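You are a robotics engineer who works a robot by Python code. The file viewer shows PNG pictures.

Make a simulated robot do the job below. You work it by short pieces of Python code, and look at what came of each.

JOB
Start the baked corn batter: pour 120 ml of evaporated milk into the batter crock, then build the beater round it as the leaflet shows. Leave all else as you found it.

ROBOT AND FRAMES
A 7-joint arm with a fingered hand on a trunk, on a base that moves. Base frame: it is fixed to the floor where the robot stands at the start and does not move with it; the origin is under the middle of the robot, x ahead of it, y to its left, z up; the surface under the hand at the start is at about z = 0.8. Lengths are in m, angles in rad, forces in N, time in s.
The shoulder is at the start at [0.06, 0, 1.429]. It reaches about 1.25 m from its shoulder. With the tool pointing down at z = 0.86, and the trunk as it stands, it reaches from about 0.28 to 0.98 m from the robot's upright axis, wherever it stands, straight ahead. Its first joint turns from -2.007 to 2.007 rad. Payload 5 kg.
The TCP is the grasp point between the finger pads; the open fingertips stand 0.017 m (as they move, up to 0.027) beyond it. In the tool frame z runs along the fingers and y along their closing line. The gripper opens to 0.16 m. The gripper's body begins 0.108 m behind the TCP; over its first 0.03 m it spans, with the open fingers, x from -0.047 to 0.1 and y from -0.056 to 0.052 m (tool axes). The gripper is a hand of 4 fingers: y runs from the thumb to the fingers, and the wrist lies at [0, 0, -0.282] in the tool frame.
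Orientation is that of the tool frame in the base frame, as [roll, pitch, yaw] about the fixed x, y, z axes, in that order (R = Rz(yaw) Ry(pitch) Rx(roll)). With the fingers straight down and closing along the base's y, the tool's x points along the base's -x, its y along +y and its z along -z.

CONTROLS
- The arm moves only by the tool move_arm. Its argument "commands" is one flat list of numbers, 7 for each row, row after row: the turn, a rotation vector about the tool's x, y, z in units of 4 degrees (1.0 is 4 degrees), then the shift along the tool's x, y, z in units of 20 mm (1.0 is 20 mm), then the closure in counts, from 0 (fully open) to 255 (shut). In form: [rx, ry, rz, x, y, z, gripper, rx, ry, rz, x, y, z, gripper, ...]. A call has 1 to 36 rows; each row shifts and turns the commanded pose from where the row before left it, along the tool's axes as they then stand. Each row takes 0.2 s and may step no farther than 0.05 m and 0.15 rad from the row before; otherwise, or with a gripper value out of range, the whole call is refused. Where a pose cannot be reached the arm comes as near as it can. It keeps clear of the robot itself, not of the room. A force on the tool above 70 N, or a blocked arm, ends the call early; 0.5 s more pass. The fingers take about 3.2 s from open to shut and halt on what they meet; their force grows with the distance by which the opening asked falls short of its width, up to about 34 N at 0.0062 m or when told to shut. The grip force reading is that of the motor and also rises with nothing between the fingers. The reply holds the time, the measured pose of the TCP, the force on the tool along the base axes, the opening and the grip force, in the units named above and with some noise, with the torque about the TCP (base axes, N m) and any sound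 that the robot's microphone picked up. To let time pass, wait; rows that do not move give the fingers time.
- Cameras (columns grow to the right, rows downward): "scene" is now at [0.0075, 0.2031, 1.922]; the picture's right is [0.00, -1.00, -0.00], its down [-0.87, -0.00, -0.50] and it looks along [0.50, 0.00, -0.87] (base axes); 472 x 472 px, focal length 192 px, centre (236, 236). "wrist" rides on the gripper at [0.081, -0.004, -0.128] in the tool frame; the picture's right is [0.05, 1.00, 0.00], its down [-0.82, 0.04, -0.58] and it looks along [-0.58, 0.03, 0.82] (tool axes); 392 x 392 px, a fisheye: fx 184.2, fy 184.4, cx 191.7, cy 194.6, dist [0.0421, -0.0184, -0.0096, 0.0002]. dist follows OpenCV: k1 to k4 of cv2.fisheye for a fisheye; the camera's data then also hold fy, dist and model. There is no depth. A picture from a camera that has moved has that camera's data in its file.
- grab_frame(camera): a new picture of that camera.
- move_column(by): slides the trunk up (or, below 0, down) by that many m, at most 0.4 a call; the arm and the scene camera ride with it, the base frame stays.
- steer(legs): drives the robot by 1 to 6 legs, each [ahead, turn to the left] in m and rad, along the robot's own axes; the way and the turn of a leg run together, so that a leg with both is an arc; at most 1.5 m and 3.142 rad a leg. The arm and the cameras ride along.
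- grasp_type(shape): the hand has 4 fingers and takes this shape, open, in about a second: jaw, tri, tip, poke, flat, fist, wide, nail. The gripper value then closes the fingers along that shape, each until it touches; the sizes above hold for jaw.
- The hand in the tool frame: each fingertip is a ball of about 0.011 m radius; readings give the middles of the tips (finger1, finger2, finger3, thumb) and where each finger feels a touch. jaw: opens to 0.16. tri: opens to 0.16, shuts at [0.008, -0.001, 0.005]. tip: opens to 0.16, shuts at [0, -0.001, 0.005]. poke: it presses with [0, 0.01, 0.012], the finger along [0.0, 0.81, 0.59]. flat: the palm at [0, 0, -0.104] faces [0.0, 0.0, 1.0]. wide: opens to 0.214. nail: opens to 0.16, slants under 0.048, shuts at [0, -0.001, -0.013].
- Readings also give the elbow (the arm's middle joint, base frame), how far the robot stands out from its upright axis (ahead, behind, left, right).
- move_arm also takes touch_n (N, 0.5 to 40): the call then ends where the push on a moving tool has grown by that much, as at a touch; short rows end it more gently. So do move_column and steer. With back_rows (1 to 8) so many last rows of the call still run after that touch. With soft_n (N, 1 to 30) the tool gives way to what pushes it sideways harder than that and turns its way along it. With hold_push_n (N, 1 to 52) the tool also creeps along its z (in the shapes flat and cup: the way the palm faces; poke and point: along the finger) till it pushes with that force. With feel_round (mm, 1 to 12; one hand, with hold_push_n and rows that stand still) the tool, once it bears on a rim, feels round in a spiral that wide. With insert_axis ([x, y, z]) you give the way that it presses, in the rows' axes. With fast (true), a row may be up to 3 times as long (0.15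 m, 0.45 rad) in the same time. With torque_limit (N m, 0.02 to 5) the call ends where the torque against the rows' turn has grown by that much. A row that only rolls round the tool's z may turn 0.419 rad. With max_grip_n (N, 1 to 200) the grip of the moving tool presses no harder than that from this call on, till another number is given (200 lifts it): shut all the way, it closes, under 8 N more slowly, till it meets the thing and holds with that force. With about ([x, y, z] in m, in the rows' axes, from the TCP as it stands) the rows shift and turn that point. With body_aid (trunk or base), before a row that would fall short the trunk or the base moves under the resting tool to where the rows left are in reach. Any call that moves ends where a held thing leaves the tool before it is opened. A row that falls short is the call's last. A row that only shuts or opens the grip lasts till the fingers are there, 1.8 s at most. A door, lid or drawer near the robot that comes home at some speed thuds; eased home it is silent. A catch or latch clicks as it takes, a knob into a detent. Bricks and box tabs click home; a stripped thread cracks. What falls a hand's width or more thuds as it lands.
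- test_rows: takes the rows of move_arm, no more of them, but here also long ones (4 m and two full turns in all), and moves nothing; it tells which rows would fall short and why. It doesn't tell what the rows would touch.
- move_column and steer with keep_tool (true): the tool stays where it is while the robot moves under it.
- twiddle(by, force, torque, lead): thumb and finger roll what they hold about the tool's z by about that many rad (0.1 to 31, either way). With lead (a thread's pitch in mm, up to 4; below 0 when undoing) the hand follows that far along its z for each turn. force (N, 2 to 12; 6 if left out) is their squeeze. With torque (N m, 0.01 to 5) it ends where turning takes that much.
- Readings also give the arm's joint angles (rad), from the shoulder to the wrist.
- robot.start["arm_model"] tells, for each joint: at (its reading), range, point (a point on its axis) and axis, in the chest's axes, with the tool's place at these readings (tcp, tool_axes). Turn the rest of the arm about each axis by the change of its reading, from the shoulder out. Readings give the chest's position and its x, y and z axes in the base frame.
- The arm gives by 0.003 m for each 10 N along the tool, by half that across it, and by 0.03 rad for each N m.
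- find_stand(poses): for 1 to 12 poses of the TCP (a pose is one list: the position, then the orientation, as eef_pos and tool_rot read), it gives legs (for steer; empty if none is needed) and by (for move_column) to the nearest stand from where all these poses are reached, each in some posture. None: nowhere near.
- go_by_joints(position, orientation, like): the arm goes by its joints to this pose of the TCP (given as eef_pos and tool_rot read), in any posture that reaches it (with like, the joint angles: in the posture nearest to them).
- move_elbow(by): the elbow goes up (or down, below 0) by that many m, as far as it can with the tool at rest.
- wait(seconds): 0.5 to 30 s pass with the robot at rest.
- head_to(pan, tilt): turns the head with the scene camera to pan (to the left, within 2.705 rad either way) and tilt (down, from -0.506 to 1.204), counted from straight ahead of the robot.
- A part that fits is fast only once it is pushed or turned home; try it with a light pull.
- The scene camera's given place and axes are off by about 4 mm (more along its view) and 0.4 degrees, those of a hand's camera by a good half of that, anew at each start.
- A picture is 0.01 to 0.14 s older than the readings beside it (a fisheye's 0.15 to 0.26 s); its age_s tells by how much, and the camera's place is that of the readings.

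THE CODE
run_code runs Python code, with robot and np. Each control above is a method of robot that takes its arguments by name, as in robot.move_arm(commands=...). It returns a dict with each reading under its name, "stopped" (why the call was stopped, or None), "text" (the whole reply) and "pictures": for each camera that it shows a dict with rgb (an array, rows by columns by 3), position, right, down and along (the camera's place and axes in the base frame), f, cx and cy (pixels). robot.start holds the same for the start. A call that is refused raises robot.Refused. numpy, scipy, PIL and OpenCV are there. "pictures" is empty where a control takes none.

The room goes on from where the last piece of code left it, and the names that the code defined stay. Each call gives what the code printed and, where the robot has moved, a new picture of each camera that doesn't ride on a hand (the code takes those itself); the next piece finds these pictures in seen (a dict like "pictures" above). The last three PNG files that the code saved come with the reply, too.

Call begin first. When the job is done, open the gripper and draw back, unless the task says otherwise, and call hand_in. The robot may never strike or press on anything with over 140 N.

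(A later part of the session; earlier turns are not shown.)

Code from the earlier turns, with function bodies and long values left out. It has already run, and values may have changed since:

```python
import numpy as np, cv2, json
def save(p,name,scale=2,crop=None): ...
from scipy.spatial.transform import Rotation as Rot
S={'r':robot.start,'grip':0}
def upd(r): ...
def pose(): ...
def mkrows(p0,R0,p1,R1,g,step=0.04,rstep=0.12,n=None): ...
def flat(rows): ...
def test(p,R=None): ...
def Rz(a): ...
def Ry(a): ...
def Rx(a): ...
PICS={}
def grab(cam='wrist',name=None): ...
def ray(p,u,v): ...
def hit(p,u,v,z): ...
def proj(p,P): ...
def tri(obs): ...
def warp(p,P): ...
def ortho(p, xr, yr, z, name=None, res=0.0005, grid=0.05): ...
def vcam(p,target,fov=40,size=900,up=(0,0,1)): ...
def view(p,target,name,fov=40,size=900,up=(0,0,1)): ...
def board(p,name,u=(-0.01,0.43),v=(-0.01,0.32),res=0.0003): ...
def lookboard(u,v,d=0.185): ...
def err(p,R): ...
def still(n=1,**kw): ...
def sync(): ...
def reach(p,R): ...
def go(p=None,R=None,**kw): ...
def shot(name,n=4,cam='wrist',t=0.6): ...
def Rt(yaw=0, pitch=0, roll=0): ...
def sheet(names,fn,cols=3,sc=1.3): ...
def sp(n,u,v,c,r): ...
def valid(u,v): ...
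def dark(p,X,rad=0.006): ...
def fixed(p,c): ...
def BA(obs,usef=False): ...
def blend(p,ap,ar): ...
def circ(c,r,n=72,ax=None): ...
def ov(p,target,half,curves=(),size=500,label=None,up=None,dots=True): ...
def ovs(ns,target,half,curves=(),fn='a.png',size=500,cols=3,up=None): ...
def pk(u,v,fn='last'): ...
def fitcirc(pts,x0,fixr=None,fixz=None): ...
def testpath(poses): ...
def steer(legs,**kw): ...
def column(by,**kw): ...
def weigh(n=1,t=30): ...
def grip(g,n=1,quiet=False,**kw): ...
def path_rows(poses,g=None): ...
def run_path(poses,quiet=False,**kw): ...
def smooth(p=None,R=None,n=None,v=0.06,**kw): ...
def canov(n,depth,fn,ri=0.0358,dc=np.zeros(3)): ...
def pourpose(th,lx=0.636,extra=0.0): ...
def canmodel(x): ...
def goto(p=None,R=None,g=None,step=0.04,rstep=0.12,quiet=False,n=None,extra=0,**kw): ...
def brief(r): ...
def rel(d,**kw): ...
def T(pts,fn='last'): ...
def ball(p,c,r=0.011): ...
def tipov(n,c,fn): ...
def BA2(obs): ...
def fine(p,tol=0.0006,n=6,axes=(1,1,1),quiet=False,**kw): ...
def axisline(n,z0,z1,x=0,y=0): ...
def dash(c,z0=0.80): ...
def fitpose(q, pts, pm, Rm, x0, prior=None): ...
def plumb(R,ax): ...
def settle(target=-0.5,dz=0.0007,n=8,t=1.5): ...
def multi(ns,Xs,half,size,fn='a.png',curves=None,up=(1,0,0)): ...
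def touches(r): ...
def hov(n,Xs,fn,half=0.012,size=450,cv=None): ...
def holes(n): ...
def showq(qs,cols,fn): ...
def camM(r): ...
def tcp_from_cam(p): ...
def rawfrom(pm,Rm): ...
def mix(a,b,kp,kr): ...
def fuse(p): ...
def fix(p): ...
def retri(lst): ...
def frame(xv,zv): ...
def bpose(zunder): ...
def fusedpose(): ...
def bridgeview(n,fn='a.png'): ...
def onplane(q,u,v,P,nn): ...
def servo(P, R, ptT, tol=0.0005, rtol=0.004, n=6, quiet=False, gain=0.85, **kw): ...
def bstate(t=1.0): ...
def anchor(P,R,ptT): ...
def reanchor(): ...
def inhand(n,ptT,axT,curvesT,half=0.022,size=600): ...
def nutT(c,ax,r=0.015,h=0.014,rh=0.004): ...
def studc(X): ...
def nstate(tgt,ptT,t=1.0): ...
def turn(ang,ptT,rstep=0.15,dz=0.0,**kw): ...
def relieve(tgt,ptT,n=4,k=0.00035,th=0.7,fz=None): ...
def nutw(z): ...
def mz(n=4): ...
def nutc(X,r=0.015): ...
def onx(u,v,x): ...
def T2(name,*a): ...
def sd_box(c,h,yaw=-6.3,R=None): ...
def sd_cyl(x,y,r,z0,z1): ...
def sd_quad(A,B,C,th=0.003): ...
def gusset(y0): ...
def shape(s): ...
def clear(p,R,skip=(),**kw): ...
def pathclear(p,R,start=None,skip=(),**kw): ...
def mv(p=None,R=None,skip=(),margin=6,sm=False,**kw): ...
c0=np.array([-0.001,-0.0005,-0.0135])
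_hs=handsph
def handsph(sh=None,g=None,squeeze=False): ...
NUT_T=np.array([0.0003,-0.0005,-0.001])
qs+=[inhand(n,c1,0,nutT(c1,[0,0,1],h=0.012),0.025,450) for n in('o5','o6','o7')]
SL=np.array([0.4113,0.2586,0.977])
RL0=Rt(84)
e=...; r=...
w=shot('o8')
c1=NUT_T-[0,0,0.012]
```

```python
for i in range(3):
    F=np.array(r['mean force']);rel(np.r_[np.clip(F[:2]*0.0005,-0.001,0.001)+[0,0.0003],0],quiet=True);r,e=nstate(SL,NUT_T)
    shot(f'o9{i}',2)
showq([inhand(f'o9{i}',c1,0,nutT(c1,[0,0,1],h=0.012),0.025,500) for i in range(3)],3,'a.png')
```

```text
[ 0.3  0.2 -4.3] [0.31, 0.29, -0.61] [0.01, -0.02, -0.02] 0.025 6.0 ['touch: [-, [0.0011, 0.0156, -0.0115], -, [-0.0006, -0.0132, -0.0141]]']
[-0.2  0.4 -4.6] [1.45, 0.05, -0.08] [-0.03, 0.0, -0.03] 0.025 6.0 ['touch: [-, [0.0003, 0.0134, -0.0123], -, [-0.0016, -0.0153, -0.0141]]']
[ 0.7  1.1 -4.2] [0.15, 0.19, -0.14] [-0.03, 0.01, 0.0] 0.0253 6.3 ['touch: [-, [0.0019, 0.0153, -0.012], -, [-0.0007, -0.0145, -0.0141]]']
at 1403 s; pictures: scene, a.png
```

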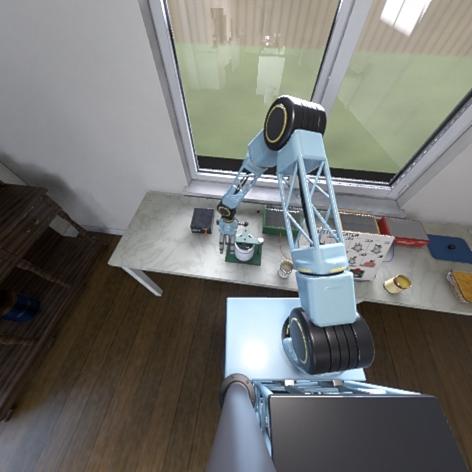

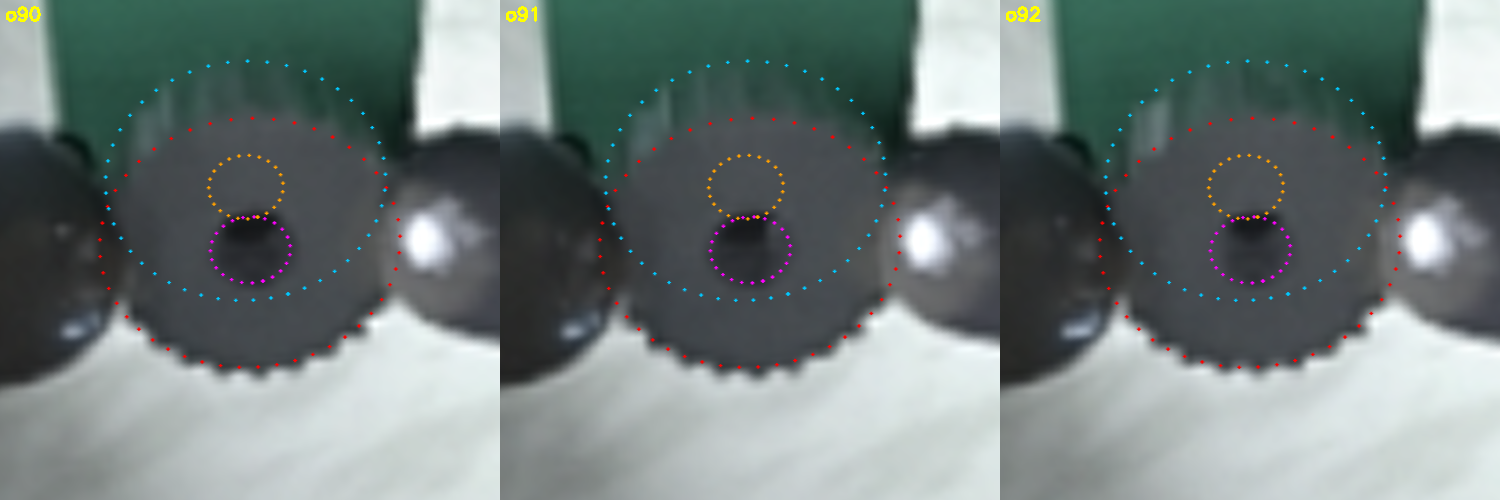

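```python
print([clear(S['cmd'][0]-[0,0,0.003],Rt(y),skip=('postL',))[0] for y in(84,40,0,-40,-82)])
r=turn(2.9,NUT_T,hold_push_n=2)
r,e=nstate(SL,NUT_T,2)
w=shot('o10')
showq([inhand('o10',c1,0,nutT(c1,[0,0,1],h=0.012),0.03,700)],1,'a.png')
```

```text
[(0, 'bridge', 'finger'), (0, 'bridge', 'finger'), (0, 'bridge', 'finger'), (0, 'bridge', 'finger'), (1, 'bridge', 'finger')]
time:1407.2 | eef_pos:[0.4107, 0.2582, 0.9678] | tool_rot:[3.138, 0.001, 1.704] | wrist_force:[-3.4, -0.9, 1.4] | moment:[-0.02, -0.06, 0.02] | gripper_width:0.0258 | gripper_force:6.4
    ['touch: [-, [0.0003, 0.0139, -0.0119], -, [-0.0006, -0.016, -0.0147]]']
[-0.6 -0.1 -8.1] [-2.46, -1.46, 0.77] [0.01, -0.03, 0.0] 0.0258 5.9 ['touch: [-, [-0.0002, 0.0151, -0.0121], -, [0.0001, -0.0147, -0.0144]]']
at 1410 s; pictures: scene, a.png
```

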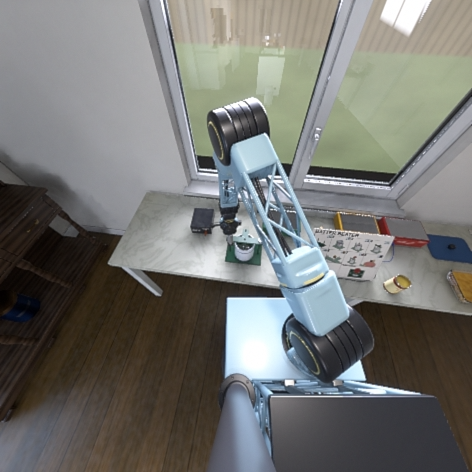

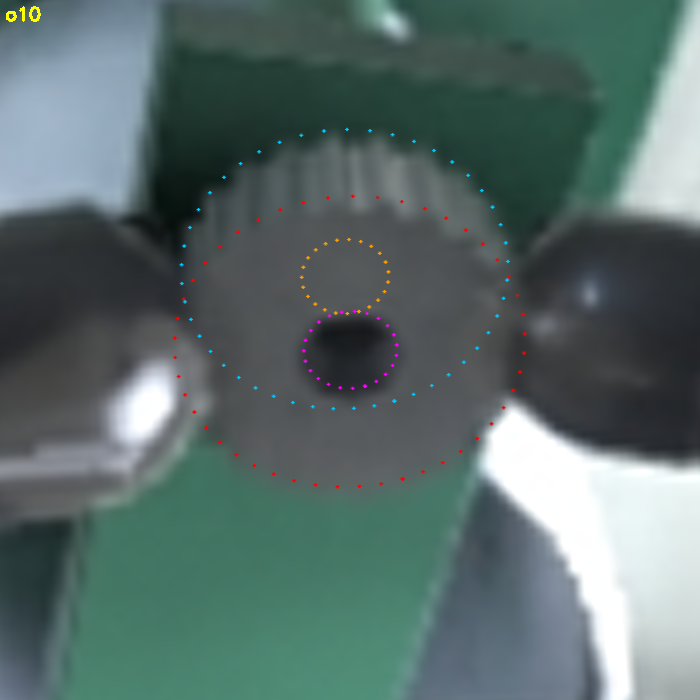

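```python
relieve(SL,NUT_T,fz=0)
print('pull')
for i in range(4):
    rel([0,0,0.0007],quiet=True);r,e=nstate(SL,NUT_T)
    if r['mean force'][2]<-2:break
relieve(SL,NUT_T,fz=0)
grip(200,2,quiet=True);grip(190,1,quiet=True)
shot('o11')
rel([0,0,0.03],step=0.01,quiet=True);shot('o12')
mv([0.41,0.23,1.02],Rt(-20,20));shot('o13')
mv([0.41,0.25,1.01],Rt(84,0));shot('o14')
def nutw(X): return nutT(np.array(X),[0,0,-1],h=0.012)
NL=np.array([0.4113,0.2590,0.981])
showq([ov(PICS[n],NL-[0,0,0.006],0.03,nutw(NL),400,n,up=(1,0,0) if n!='o13' else (0,0,1)) for n in('o11','o12','o13','o14')],4,'a.png')
```

```text
[-0.6 -0.1 -8.1] [-2.45, -1.44, 0.78] [0.03, -0.01, 0.02] 0.0258 6.1 ['touch: [-, [0.0006, 0.0138, -0.0124], -, [-0.0005, -0.015, -0.0141]]']
[-1.1 -0.6 -8.1] [-0.67, 1.14, 0.63] [-0.01, 0.02, 0.02] 0.0258 5.8 ['touch: [-, [0.0001, 0.0143, -0.012], -, [0.0, -0.0147, -0.0161]]']
[ 0.   0.8 -7.4] [-0.15, -2.15, 0.03] [-0.01, 0.03, 0.0] 0.0248 6.1 ['touch: [-, [0.0002, 0.0143, -0.012], -, [0.0008, -0.0148, -0.0142]]']
[-0.9  0.6 -7.2] [1.77, 0.21, 0.84] [-0.01, 0.05, 0.01] 0.0244 6.0 ['touch: [-, [-0.0001, 0.015, -0.0119], -, [0.0004, -0.014, -0.0144]]']
[-0.7  0.8 -7.2] [0.95, 0.11, 0.83] [-0.03, 0.02, 0.02] 0.0244 6.4 ['touch: [-, [-0.0002, 0.015, -0.0121], -, [0.0004, -0.0143, -0.0131]]']
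pull
[-0.8  0.3 -7.2] [-0.15, 1.32, 0.59] [-0.01, 0.0, 0.01] 0.0244 5.8 ['touch: [-, [-0.0003, 0.0142, -0.0117], -, [-0.0006, -0.0149, -0.014]]']
[ 0.  -0.3 -7.5] [-0.13, 0.57, -1.11] [-0.03, -0.05, 0.03] 0.0243 5.7 ['touch: [-, [0.0001, 0.0141, -0.0114], -, [0.0008, -0.0146, -0.0136]]']
[-0.   0.6 -6.3] [-2.46, -0.31, -3.66] [0.01, -0.03, 0.03] 0.0241 6.1 ['touch: [-, [0.0, 0.0134, -0.0116], -, [-0.0007, -0.0158, -0.0125]]']
[-0.   0.6 -6.3] [-2.43, -0.6, -3.37] [0.02, -0.02, 0.04] 0.0241 5.6 ['touch: [-, [-0.0005, 0.0134, -0.0123], -, [0.0003, -0.0148, -0.0137]]']
[-0.8 -0.1 -6.8] [0.98, -0.69, -1.16] [0.02, 0.04, 0.0] 0.0243 5.5 ['touch: [-, [-0.0005, 0.0147, -0.012], -, [-0.0008, -0.0134, -0.0144]]']
[-0.8 -0.1 -6.8] [1.35, -0.59, -0.81] [0.02, 0.05, -0.01] 0.0243 6.0 ['touch: [-, [-0.0004, 0.0141, -0.0124], -, [-0.0005, -0.0145, -0.0137]]']
[-0.9 -0.6 -7.1] [0.56, 1.25, -0.16] [0.01, 0.03, 0.01] 0.0243 6.3 ['touch: [-, [-0.0009, 0.0148, -0.0114], -, [0.0002, -0.0144, -0.0143]]']
[-0.9 -0.7 -7.1] [-0.11, 1.91, -0.11] [-0.01, 0.03, 0.0] 0.0243 6.3 ['touch: [-, [-0.0005, 0.0153, -0.0124], -, [0.0004, -0.0141, -0.0141]]']
at 1439 s; pictures: scene, a.png
```

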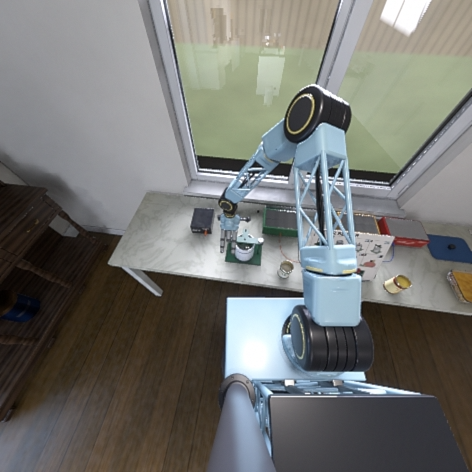

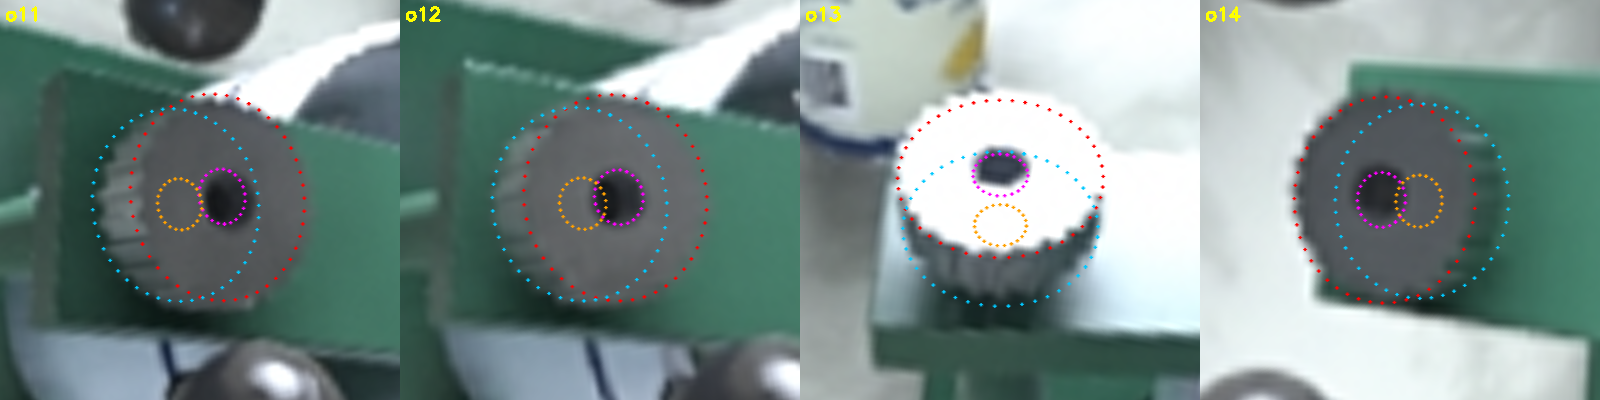

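```python
def turnt(ang,ptT,rstep=0.15,dz=0.0,**kw):
    # tracked version
    pc,Rc=S['cmd'];n=int(np.ceil(abs(ang)/rstep));rows=[[0,0,ang/n/np.radians(4),0,0,dz/n/0.02,S['grip']]]*n
    r=upd(robot.move_arm(commands=flat(rows),about=[float(x) for x in ptT],**kw))
    if r['stopped'] or 'out of reach' in r['text']: print('   STOP',r['stopped'],[l for l in r['text'].split('\n') if 'reach' in l]);reanchor()
    else:
        Rn=Rc@Rot.from_rotvec([0,0,ang]).as_matrix();S['cmd']=(pc+Rc@ptT+Rc[:,2]*dz-Rn@ptT,Rn)
    return r
NA=np.array([0.0,-0.0005,0.0])
def fm(n=2):
    v=[upd(robot.wait(seconds=0.5)) for i in range(n)];return np.mean([r['mean force'] for r in v],0),np.mean([r['moment'] for r in v],0)
def stroke(xy,z,yaw0,ang,name,force=7,nseg=4,mzlim=0.12,gopen=190):
    R0=Rt(yaw0)
    if S['grip']!=gopen: grip(200,1,quiet=True);grip(gopen,1,quiet=True)
    mv(np.r_[S['cmd'][0][:2],z+0.012],skip=('postL','postR','nutR','nutL','bridge'))
    mv(np.r_[xy,z+0.012],R0,skip=('postL','postR','nutR','nutL','bridge'),rstep=0.14)
    goto(np.r_[xy,z+0.002]-R0@NA,quiet=True,step=0.004,touch_n=4)
    e,er=servo(np.r_[xy,z],R0,NA,tol=0.0006,rtol=0.009,n=5,quiet=True,gain=0.7,touch_n=4)
    anchor(np.r_[xy,z]+e*0.5,R0,NA)
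    shot(name+'a',2)
    grip(205,1,quiet=True,max_grip_n=force);grip(224,4,quiet=True,max_grip_n=force)
    F,M=fm();print(name,'e',(e*1000).round(1),'F',F.round(1),'Mz',M[2].round(3),S['r']['gripper_width'],S['r']['gripper_force'],touches(S['r']))
    shot(name+'b',2,t=0.5)
    for i in range(nseg):
        rel(np.r_[np.clip(F[:2]*0.0002,-0.001,0.001),np.clip(F[2]*0.0002,-0.0005,0.0008)],quiet=True) if np.abs(F).max()>2 else None
        r=turnt(ang/nseg,NA,dz=ang/nseg*0.00125/6.283)
        F,M=fm();print('   ',S['r']['eef_pos'],S['r']['tool_rot'][2],'F',F.round(1),'M',M.round(2),S['r']['gripper_width'],S['r']['gripper_force'],touches(S['r']))
        if r['stopped'] or np.linalg.norm(F[:2])>5.5 or M[2]>mzlim:break
    shot(name+'c',2,t=0.5)
    grip(200,1,quiet=True);grip(gopen,1,quiet=True)
def strokeview(names_,fn='a.png'):
    c=np.array([0,-0.0005,-0.013])
    showq([inhand(n+s,c,0,nutT(c,[0,0,1],h=0.012),0.026,400) for n in names_ for s in 'abc'],3,fn)
NLxy=np.array([0.4109,0.2589])
stroke(NLxy,0.9692,90,3.0,'sL1')
strokeview(['sL1'])
```

```text
sL1 e [ 0.1 -0.3 -0.6] F [1.3 0.2 0. ] Mz 0.04 0.0252 7.0 ['touch: [-, [-0.0021, 0.014, -0.0119], -, [0.0019, -0.0152, -0.0142]]']
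    [0.4102, 0.2584, 0.9684] -2.317 F [-0.4 -1.5 -0.1] M [0.04 0.02 0.01] 0.0246 6.7 ['touch: [-, [-0.001, 0.0144, -0.0122], -, [0.0009, -0.0149, -0.0136]]']
    [0.4106, 0.2588, 0.9686] -3.07 F [-2.8  2.1  0.1] M [ 0.   -0.05  0.04] 0.0248 6.8 ['touch: [-, [-0.0007, 0.0148, -0.0119], -, [0.0009, -0.0148, -0.0141]]']
    [0.4103, 0.2601, 0.9694] 2.468 F [-0.8  0.9  0. ] M [0.01 0.01 0.03] 0.0252 6.8 ['touch: [-, [-0.0008, 0.0141, -0.012], -, [0.001, -0.0146, -0.0139]]']
    [0.4118, 0.2592, 0.9691] 1.717 F [-1.   3.6 -0.2] M [-0.02  0.03  0.02] 0.0251 7.3 ['touch: [-, [-0.0005, 0.0144, -0.0115], -, [0.0014, -0.0153, -0.0136]]']
at 1464 s; pictures: scene, a.png
```

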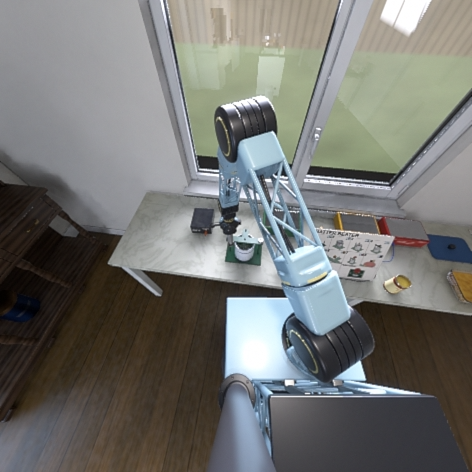

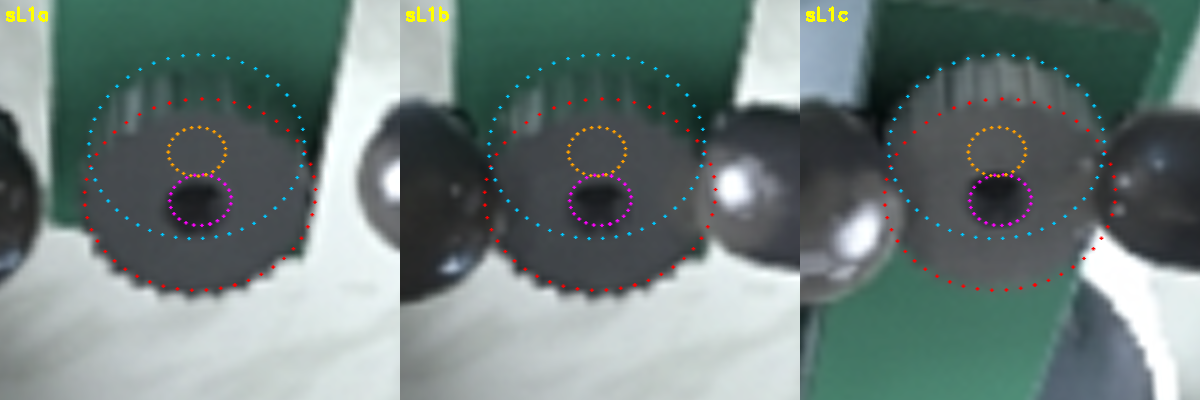

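```python
import inspect
print(NA)
stroke(NLxy,0.9688,90,3.0,'sL2')
strokeview(['sL1','sL2'])
```

```text
[ 0.     -0.0005  0.    ]
sL2 e [-0.1  0.7  0.4] F [ 0.4 -0.2 -0.3] Mz 0.01 0.0255 7.2 ['touch: [-, [-0.0008, 0.0157, -0.0115], -, [-0.0013, -0.015, -0.0139]]']
    [0.4105, 0.26, 0.9688] -2.317 F [-1.3 -0.2 -0.1] M [0.   0.   0.01] 0.0254 7.0 ['touch: [-, [-0.0001, 0.0144, -0.011], -, [-0.0009, -0.015, -0.0139]]']
    [0.4116, 0.2593, 0.9683] -3.066 F [-1.   0.4 -0. ] M [-0.02 -0.02 -0.  ] 0.0248 7.0 ['touch: [-, [0.0004, 0.015, -0.012], -, [-0.0011, -0.0149, -0.0143]]']
    [0.4116, 0.2585, 0.9691] 2.466 F [1.2 2.9 0.2] M [-0.01  0.02  0.02] 0.0247 7.0 ['touch: [-, [0.0011, 0.0152, -0.0118], -, [-0.0015, -0.0149, -0.014]]']
    [0.4119, 0.2588, 0.9687] 1.719 F [-0.7 -0.5  0.3] M [0.01 0.   0.02] 0.0244 7.0 ['touch: [-, [0.0011, 0.0133, -0.0117], -, [-0.001, -0.015, -0.0144]]']
at 1493 s; pictures: scene, a.png
```

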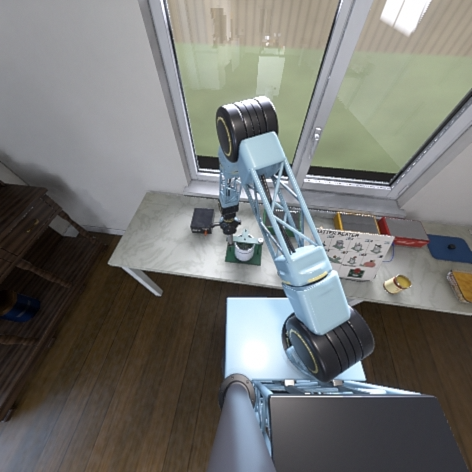

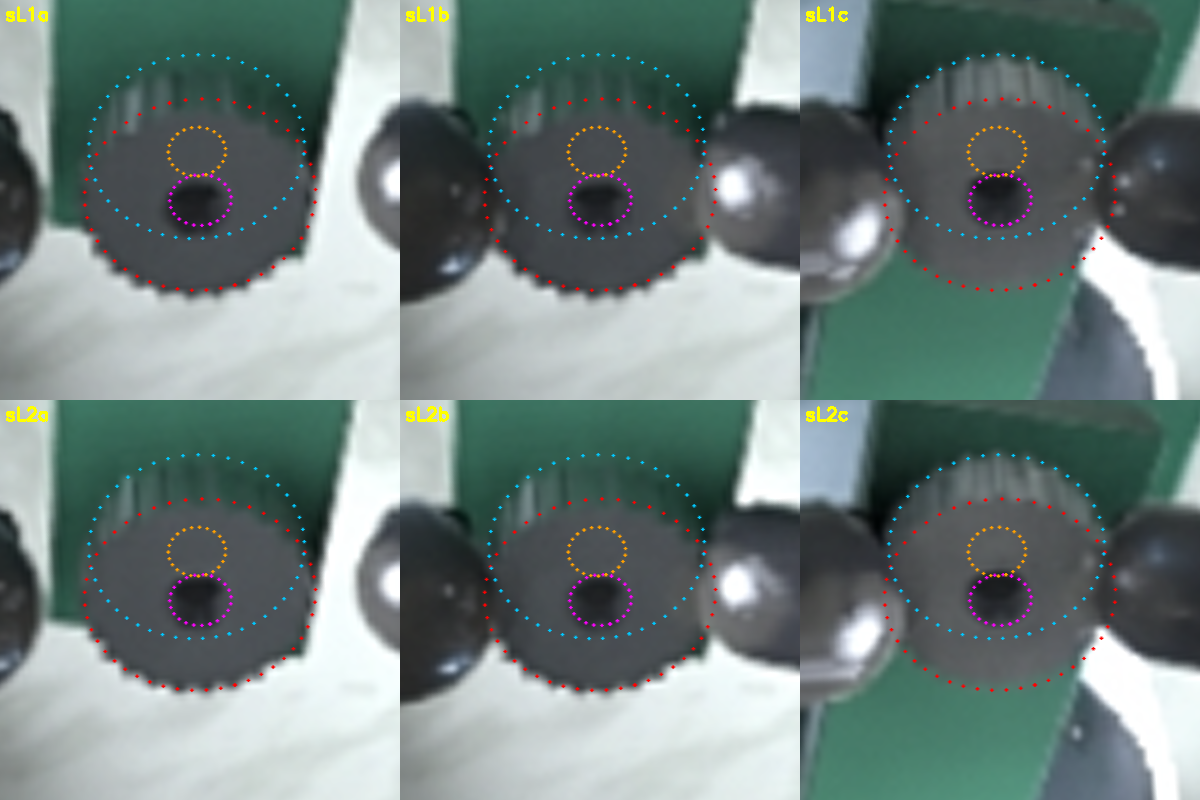

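```python
stroke(NLxy,0.9684,90,3.0,'sL3')
stroke(NLxy,0.9680,90,3.0,'sL4')
strokeview(['sL2','sL3','sL4'])
```

```text
sL3 e [-1.  -0.3  0.2] F [ 1.5 -0.4 -0.1] Mz 0.01 0.0243 7.1 ['touch: [-, [-0.0006, 0.0136, -0.012], -, [0.0002, -0.0147, -0.0146]]']
    [0.4112, 0.2588, 0.9679] -2.312 F [-0.   0.2  0.7] M [0.04 0.01 0.02] 0.0243 7.1 ['touch: [-, [-0.0006, 0.0138, -0.012], -, [0.0007, -0.0152, -0.0132]]']
    [0.4113, 0.259, 0.9677] -3.067 F [0.8 0.5 0.5] M [-0.    0.03  0.02] 0.0246 7.3 ['touch: [-, [0.0, 0.0148, -0.0119], -, [0.0015, -0.0147, -0.0145]]']
    [0.4108, 0.2581, 0.9677] 2.467 F [-0.2  3.  -0.3] M [-0.03 -0.02  0.06] 0.0245 7.1 ['touch: [-, [-0.0007, 0.0152, -0.0124], -, [0.0012, -0.015, -0.0138]]']
    [0.4108, 0.2584, 0.9675] 1.716 F [2.6 0.6 0.4] M [-0.02 -0.    0.02] 0.0247 7.1 ['touch: [-, [-0.0013, 0.0153, -0.0123], -, [0.0011, -0.0148, -0.0147]]']
sL4 e [-0.2 -0.2 -0. ] F [ 1.7 -0.5 -0.1] Mz 0.03 0.0261 6.3 ['touch: [-, [-0.0019, 0.0137, -0.0117], -, [0.0, -0.016, -0.0138]]']
    [0.4095, 0.2587, 0.9683] -2.314 F [-0.7  0.5  0. ] M [-0.01 -0.    0.01] 0.0258 6.8 ['touch: [-, [-0.0017, 0.0145, -0.012], -, [-0.0005, -0.0148, -0.0135]]']
    [0.4098, 0.2592, 0.9684] -3.066 F [-1.5  0.9  0.1] M [0.   0.   0.04] 0.0258 7.0 ['touch: [-, [-0.0007, 0.0155, -0.0115], -, [-0.0001, -0.0148, -0.0128]]']
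    [0.4122, 0.2602, 0.9689] 2.474 F [-1.4  1.1 -0.3] M [-0.02 -0.02  0.06] 0.0257 7.1 ['touch: [-, [-0.0011, 0.0149, -0.0115], -, [0.001, -0.0152, -0.013]]']
    [0.411, 0.2597, 0.9687] 1.716 F [0.4 2.5 0.2] M [-0.03  0.02  0.04] 0.026 7.3 ['touch: [-, [0.0, 0.0155, -0.0125], -, [0.0006, -0.015, -0.013]]']
at 1550 s; pictures: scene, a.png
```

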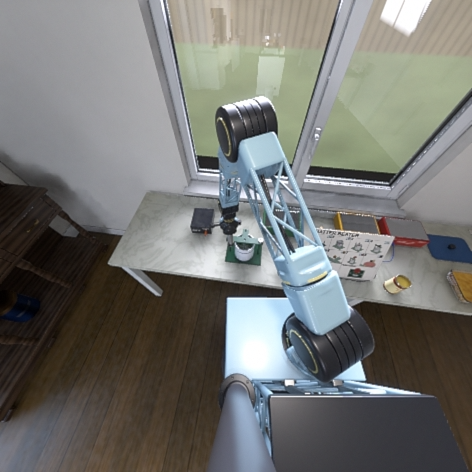

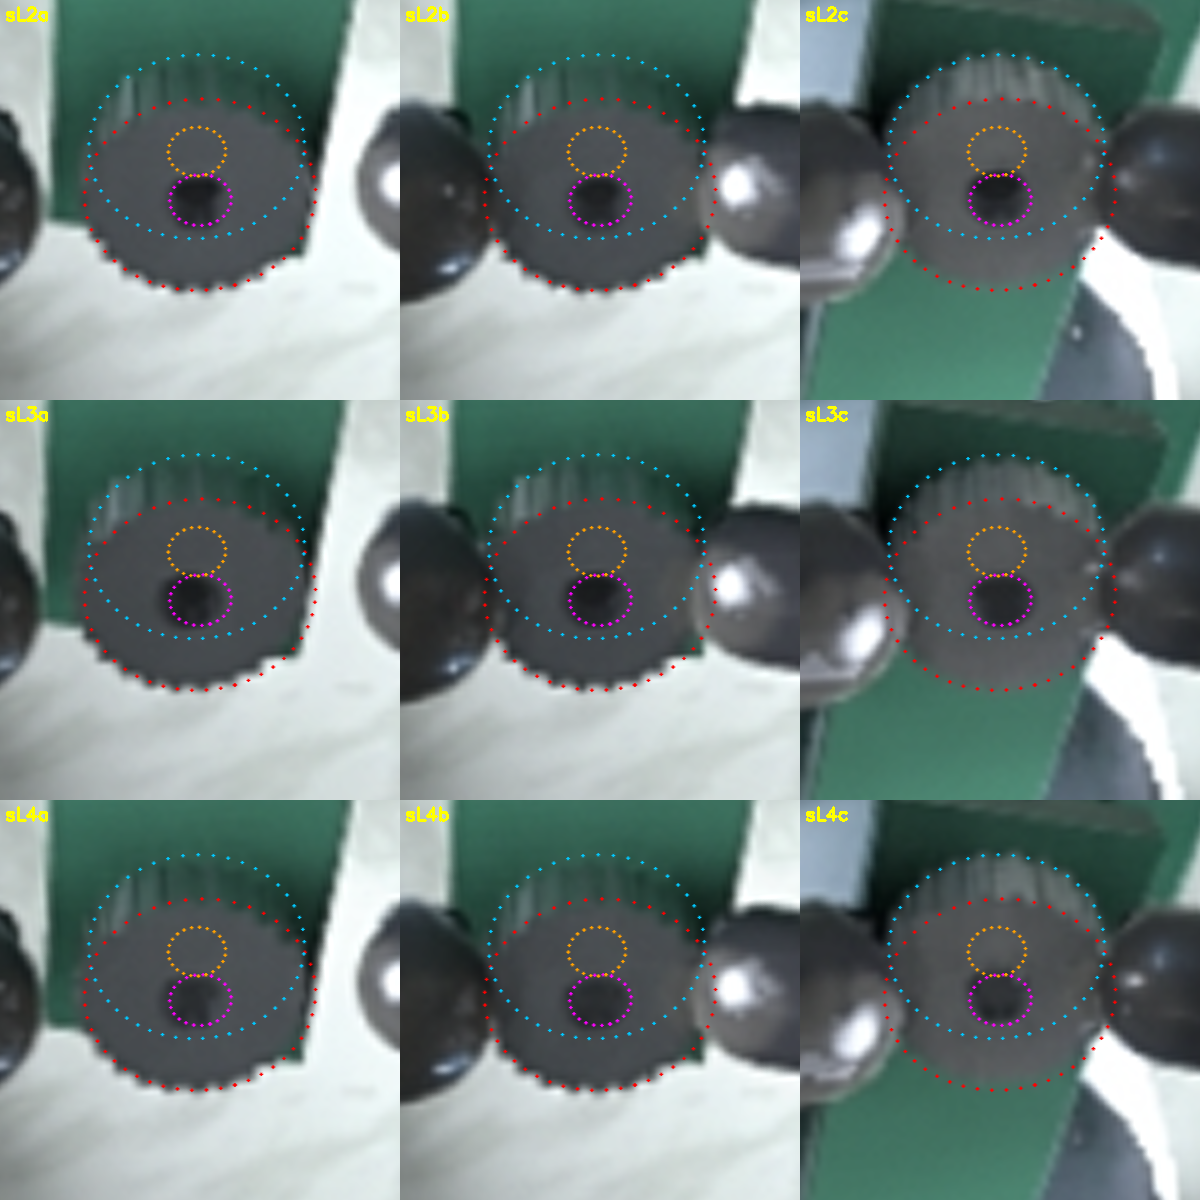

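```python
stroke(NLxy,0.9674,90,3.0,'sL5')
stroke(NLxy,0.9670,90,3.0,'sL6')
strokeview(['sL4','sL5','sL6'])
```

```text
sL5 e [ 0.5 -0.9  0.1] F [-1.4  0.1 -0.1] Mz -0.015 0.0254 6.8 ['touch: [-, [0.0006, 0.0143, -0.0117], -, [-0.0011, -0.0148, -0.014]]']
    [0.4104, 0.2594, 0.9675] -2.311 F [-1.3  0.7  0.3] M [ 0.   -0.02 -0.  ] 0.025 6.9 ['touch: [-, [0.0001, 0.0148, -0.0128], -, [-0.0007, -0.0146, -0.0139]]']
    [0.4106, 0.2604, 0.9664] -3.067 F [-2.7  2.1  1.1] M [ 0.   -0.04  0.03] 0.0251 6.8 ['touch: [-, [-0.0006, 0.0131, -0.012], -, [-0.0002, -0.0146, -0.0136]]']
    [0.4105, 0.2602, 0.9677] 2.472 F [-1.1  3.   0.4] M [-0.02 -0.03  0.04] 0.0246 7.5 ['touch: [-, [0.0007, 0.0147, -0.0108], -, [0.0003, -0.0146, -0.0121]]']
    [0.4105, 0.2594, 0.9687] 1.717 F [-0.4  2.8 -0.1] M [-0.06 -0.02  0.  ] 0.0234 7.2 ['touch: [-, [0.0003, 0.0139, -0.0116], -, [-0.001, -0.0155, -0.0134]]']
sL6 e [0.4 0.  0. ] F [ 0.1 -0.4 -0.1] Mz 0.03 0.0256 7.0 ['touch: [-, [-0.0009, 0.0153, -0.0126], -, [0.0013, -0.0154, -0.0139]]']
    [0.4113, 0.2596, 0.9663] -2.32 F [-0.2  0.   0.7] M [0.   0.   0.01] 0.0255 7.2 ['touch: [-, [-0.0005, 0.0149, -0.0123], -, [0.0008, -0.0148, -0.0142]]']
    [0.4095, 0.2602, 0.9667] -3.07 F [-0.2  0.  -0. ] M [-0.02  0.    0.02] 0.025 7.2 ['touch: [-, [-0.0008, 0.0156, -0.0124], -, [0.0029, -0.0151, -0.0126]]']
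    [0.4113, 0.2602, 0.9675] 2.465 F [-1.4 -0.5 -0.5] M [0.01 0.   0.01] 0.0248 7.0 ['touch: [-, [-0.0008, 0.0133, -0.0118], -, [0.0007, -0.0153, -0.0132]]']
    [0.4113, 0.2599, 0.9676] 1.712 F [-0.8 -0.6 -2. ] M [-0.02  0.04  0.04] 0.0243 6.9 ['touch: [-, [-0.0009, 0.0141, -0.0125], -, [0.002, -0.0156, -0.0119]]']
at 1609 s; pictures: scene, a.png
```

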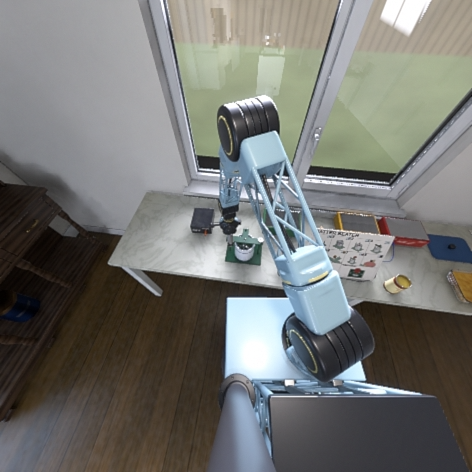

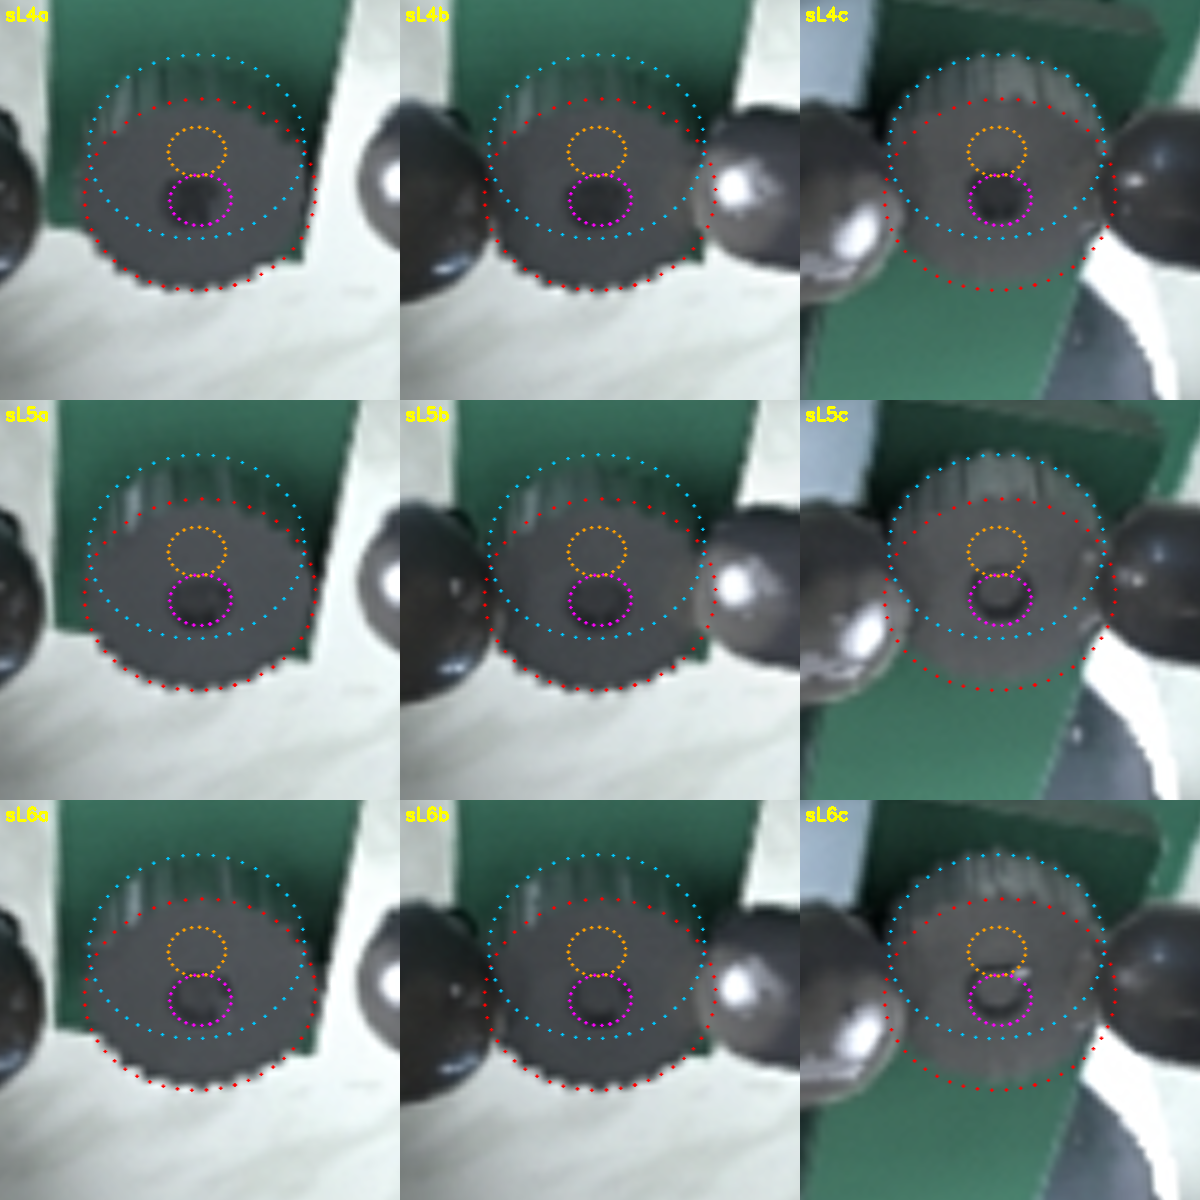

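```python
stroke(NLxy,0.9663,90,3.0,'sL7',nseg=6)
strokeview(['sL6','sL7'])
```

```text
sL7 e [ 1.2 -1.2 -0.3] F [-0.4 -0.7 -0. ] Mz 0.02 0.0255 6.8 ['touch: [-, [-0.0009, 0.0149, -0.0121], -, [-0.0021, -0.0147, -0.0136]]']
    [0.4104, 0.2572, 0.9661] -2.073 F [-1.4  2.2  0.2] M [-0.02 -0.    0.02] 0.0254 7.3 ['touch: [-, [-0.0013, 0.0146, -0.0123], -, [-0.0016, -0.0156, -0.0136]]']
    [0.4092, 0.2585, 0.9664] -2.574 F [-1.8  1.6  0.1] M [-0.02 -0.02  0.  ] 0.0254 6.7 ['touch: [-, [-0.0005, 0.0158, -0.0124], -, [-0.0024, -0.0148, -0.0139]]']
    [0.4091, 0.2583, 0.9652] -3.073 F [-2.6  3.2 -0. ] M [-0.02 -0.04  0.06] 0.0254 7.5 ['touch: [-, [0.0, 0.0147, -0.012], -, [-0.0015, -0.0137, -0.0143]]']
    [0.4104, 0.2596, 0.9653] 2.712 F [-1.1  2.8 -0.3] M [-0.04 -0.05  0.04] 0.0254 7.8 ['touch: [-, [0.0019, 0.0155, -0.0114], -, [-0.0008, -0.0146, -0.0135]]']
    [0.4108, 0.2601, 0.9652] 2.21 F [0.9 0.1 0.2] M [-0.02  0.02  0.01] 0.0247 3.3 ['touch: [-, [-0.0003, 0.0139, -0.0112], -, [0.0006, -0.0159, -0.0145]]']
    [0.4103, 0.2601, 0.9649] 1.711 F [2.1 0.7 0.8] M [-0.02  0.03  0.02] 0.0241 6.6 ['touch: [-, [0.0005, 0.0149, -0.0098], -, [0.0006, -0.0139, -0.014]]']
at 1644 s; pictures: scene, a.png
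```

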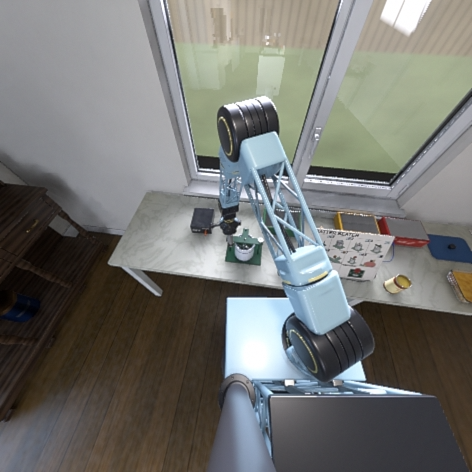

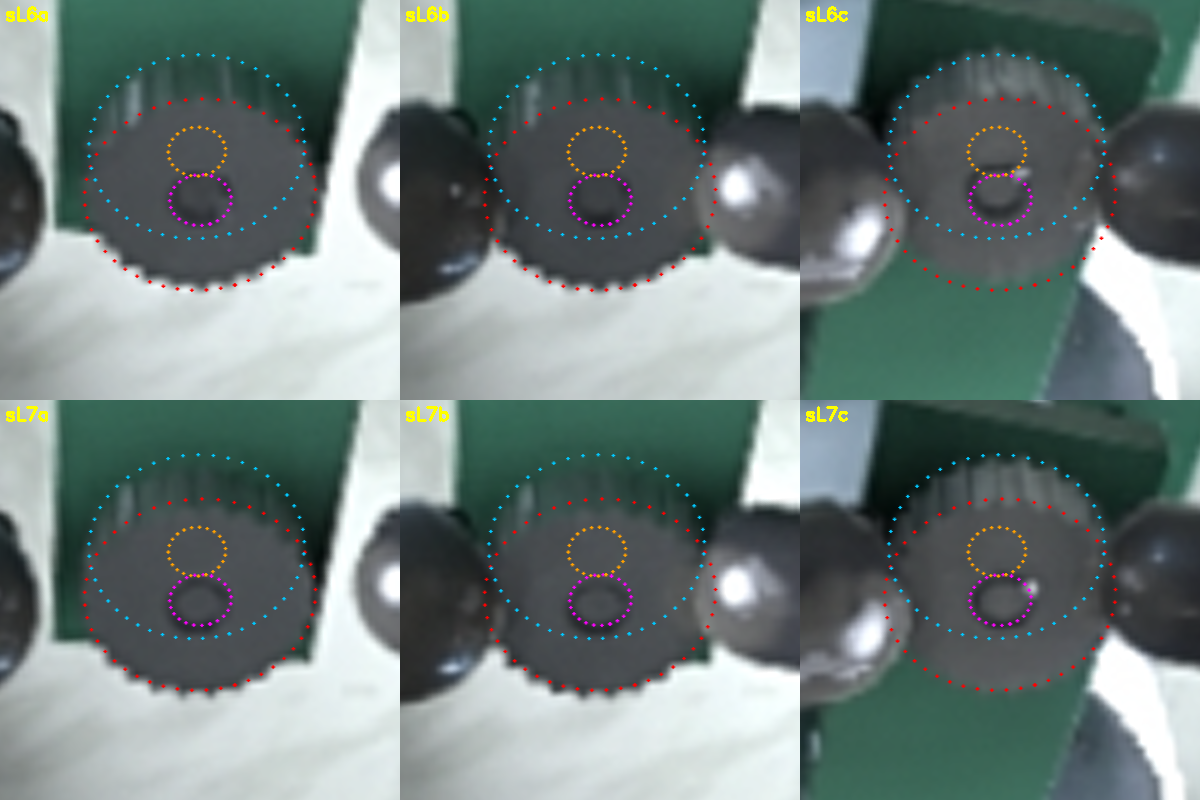

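```python
stroke(NLxy+[-0.0005,0.0006],0.9662,90,3.0,'sL8',nseg=6)
strokeview(['sL7','sL8'])
```

```text
sL8 e [ 0.6  0.6 -0.4] F [-0.8 -0.2 -0.1] Mz 0.025 0.0247 6.6 ['touch: [-, [-0.001, 0.0133, -0.0124], -, [0.0015, -0.0147, -0.0143]]']
    [0.4109, 0.2596, 0.9661] -2.071 F [-0.9 -0.5  0.2] M [0.02 0.02 0.02] 0.0244 7.3 ['touch: [-, [-0.001, 0.0137, -0.0107], -, [0.0009, -0.0146, -0.0135]]']
    [0.4107, 0.2598, 0.9656] -2.571 F [ 1.8 -0.3 -0.2] M [0.02 0.04 0.02] 0.0242 7.5 ['touch: [-, [-0.0014, 0.0135, -0.0121], -, [0.0013, -0.0161, -0.0139]]']
    [0.4107, 0.2597, 0.9657] -3.074 F [ 2.9  0.1 -0.3] M [0.   0.04 0.02] 0.0242 7.0 ['touch: [-, [-0.0013, 0.0135, -0.0133], -, [0.0009, -0.0155, -0.0145]]']
    [0.4118, 0.2602, 0.9654] 2.711 F [ 0.1  0.3 -0.2] M [-0.    0.02  0.03] 0.0244 6.9 ['touch: [-, [-0.0004, 0.014, -0.0125], -, [0.0008, -0.0161, -0.0135]]']
    [0.4121, 0.26, 0.9653] 2.216 F [-0.2 -1.   0.2] M [-0.    0.01  0.07] 0.0246 7.5 ['touch: [-, [-0.001, 0.0145, -0.0122], -, [0.0015, -0.0162, -0.0142]]']
    [0.4122, 0.2599, 0.965] 1.717 F [-0.8 -1.6 -0.2] M [0.01 0.   0.13] 0.0248 6.8 ['touch: [-, [-0.0009, 0.0131, -0.0124], -, [0.0009, -0.0159, -0.0139]]']
at 1677 s; pictures: scene, a.png
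```

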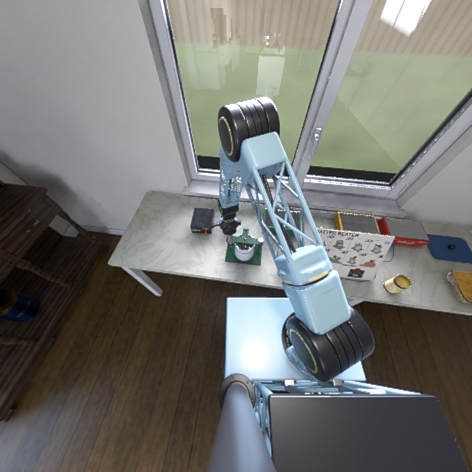

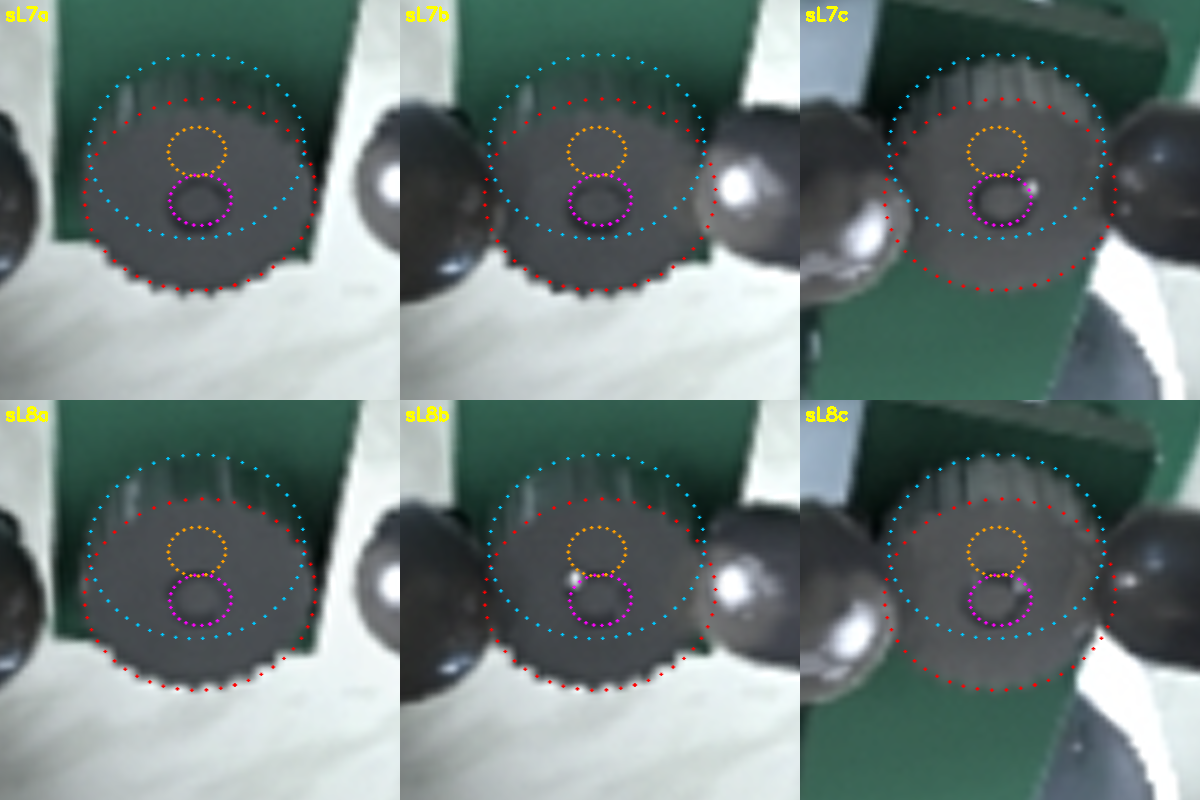

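```python
mv(np.r_[S['cmd'][0][:2],1.02],skip=('postL','postR','nutR','bridge'))
shot('m1')
NRxy=np.array([0.3942,0.0798])
mv(np.r_[NRxy,1.02],Rt(-100))
mv(np.r_[NRxy,0.995],Rt(-100))
shot('m2')
sheet([PICS['m1'],PICS['m2']]) if False else None
```

```text
at 1683 s; pictures: scene
```

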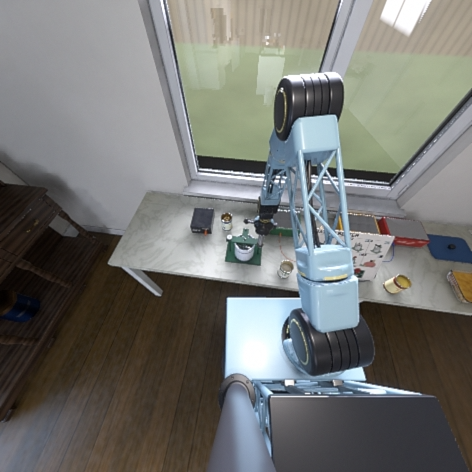

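```python
X=np.r_[NRxy,0.981]
ovs(['m1','m2'],X,0.03,nutw(X),'a.png',600,2)
sheet(['m1','m2'],'b.png',2,1.8)
```

```text
at 1683 s; pictures: a.png, b.png
```

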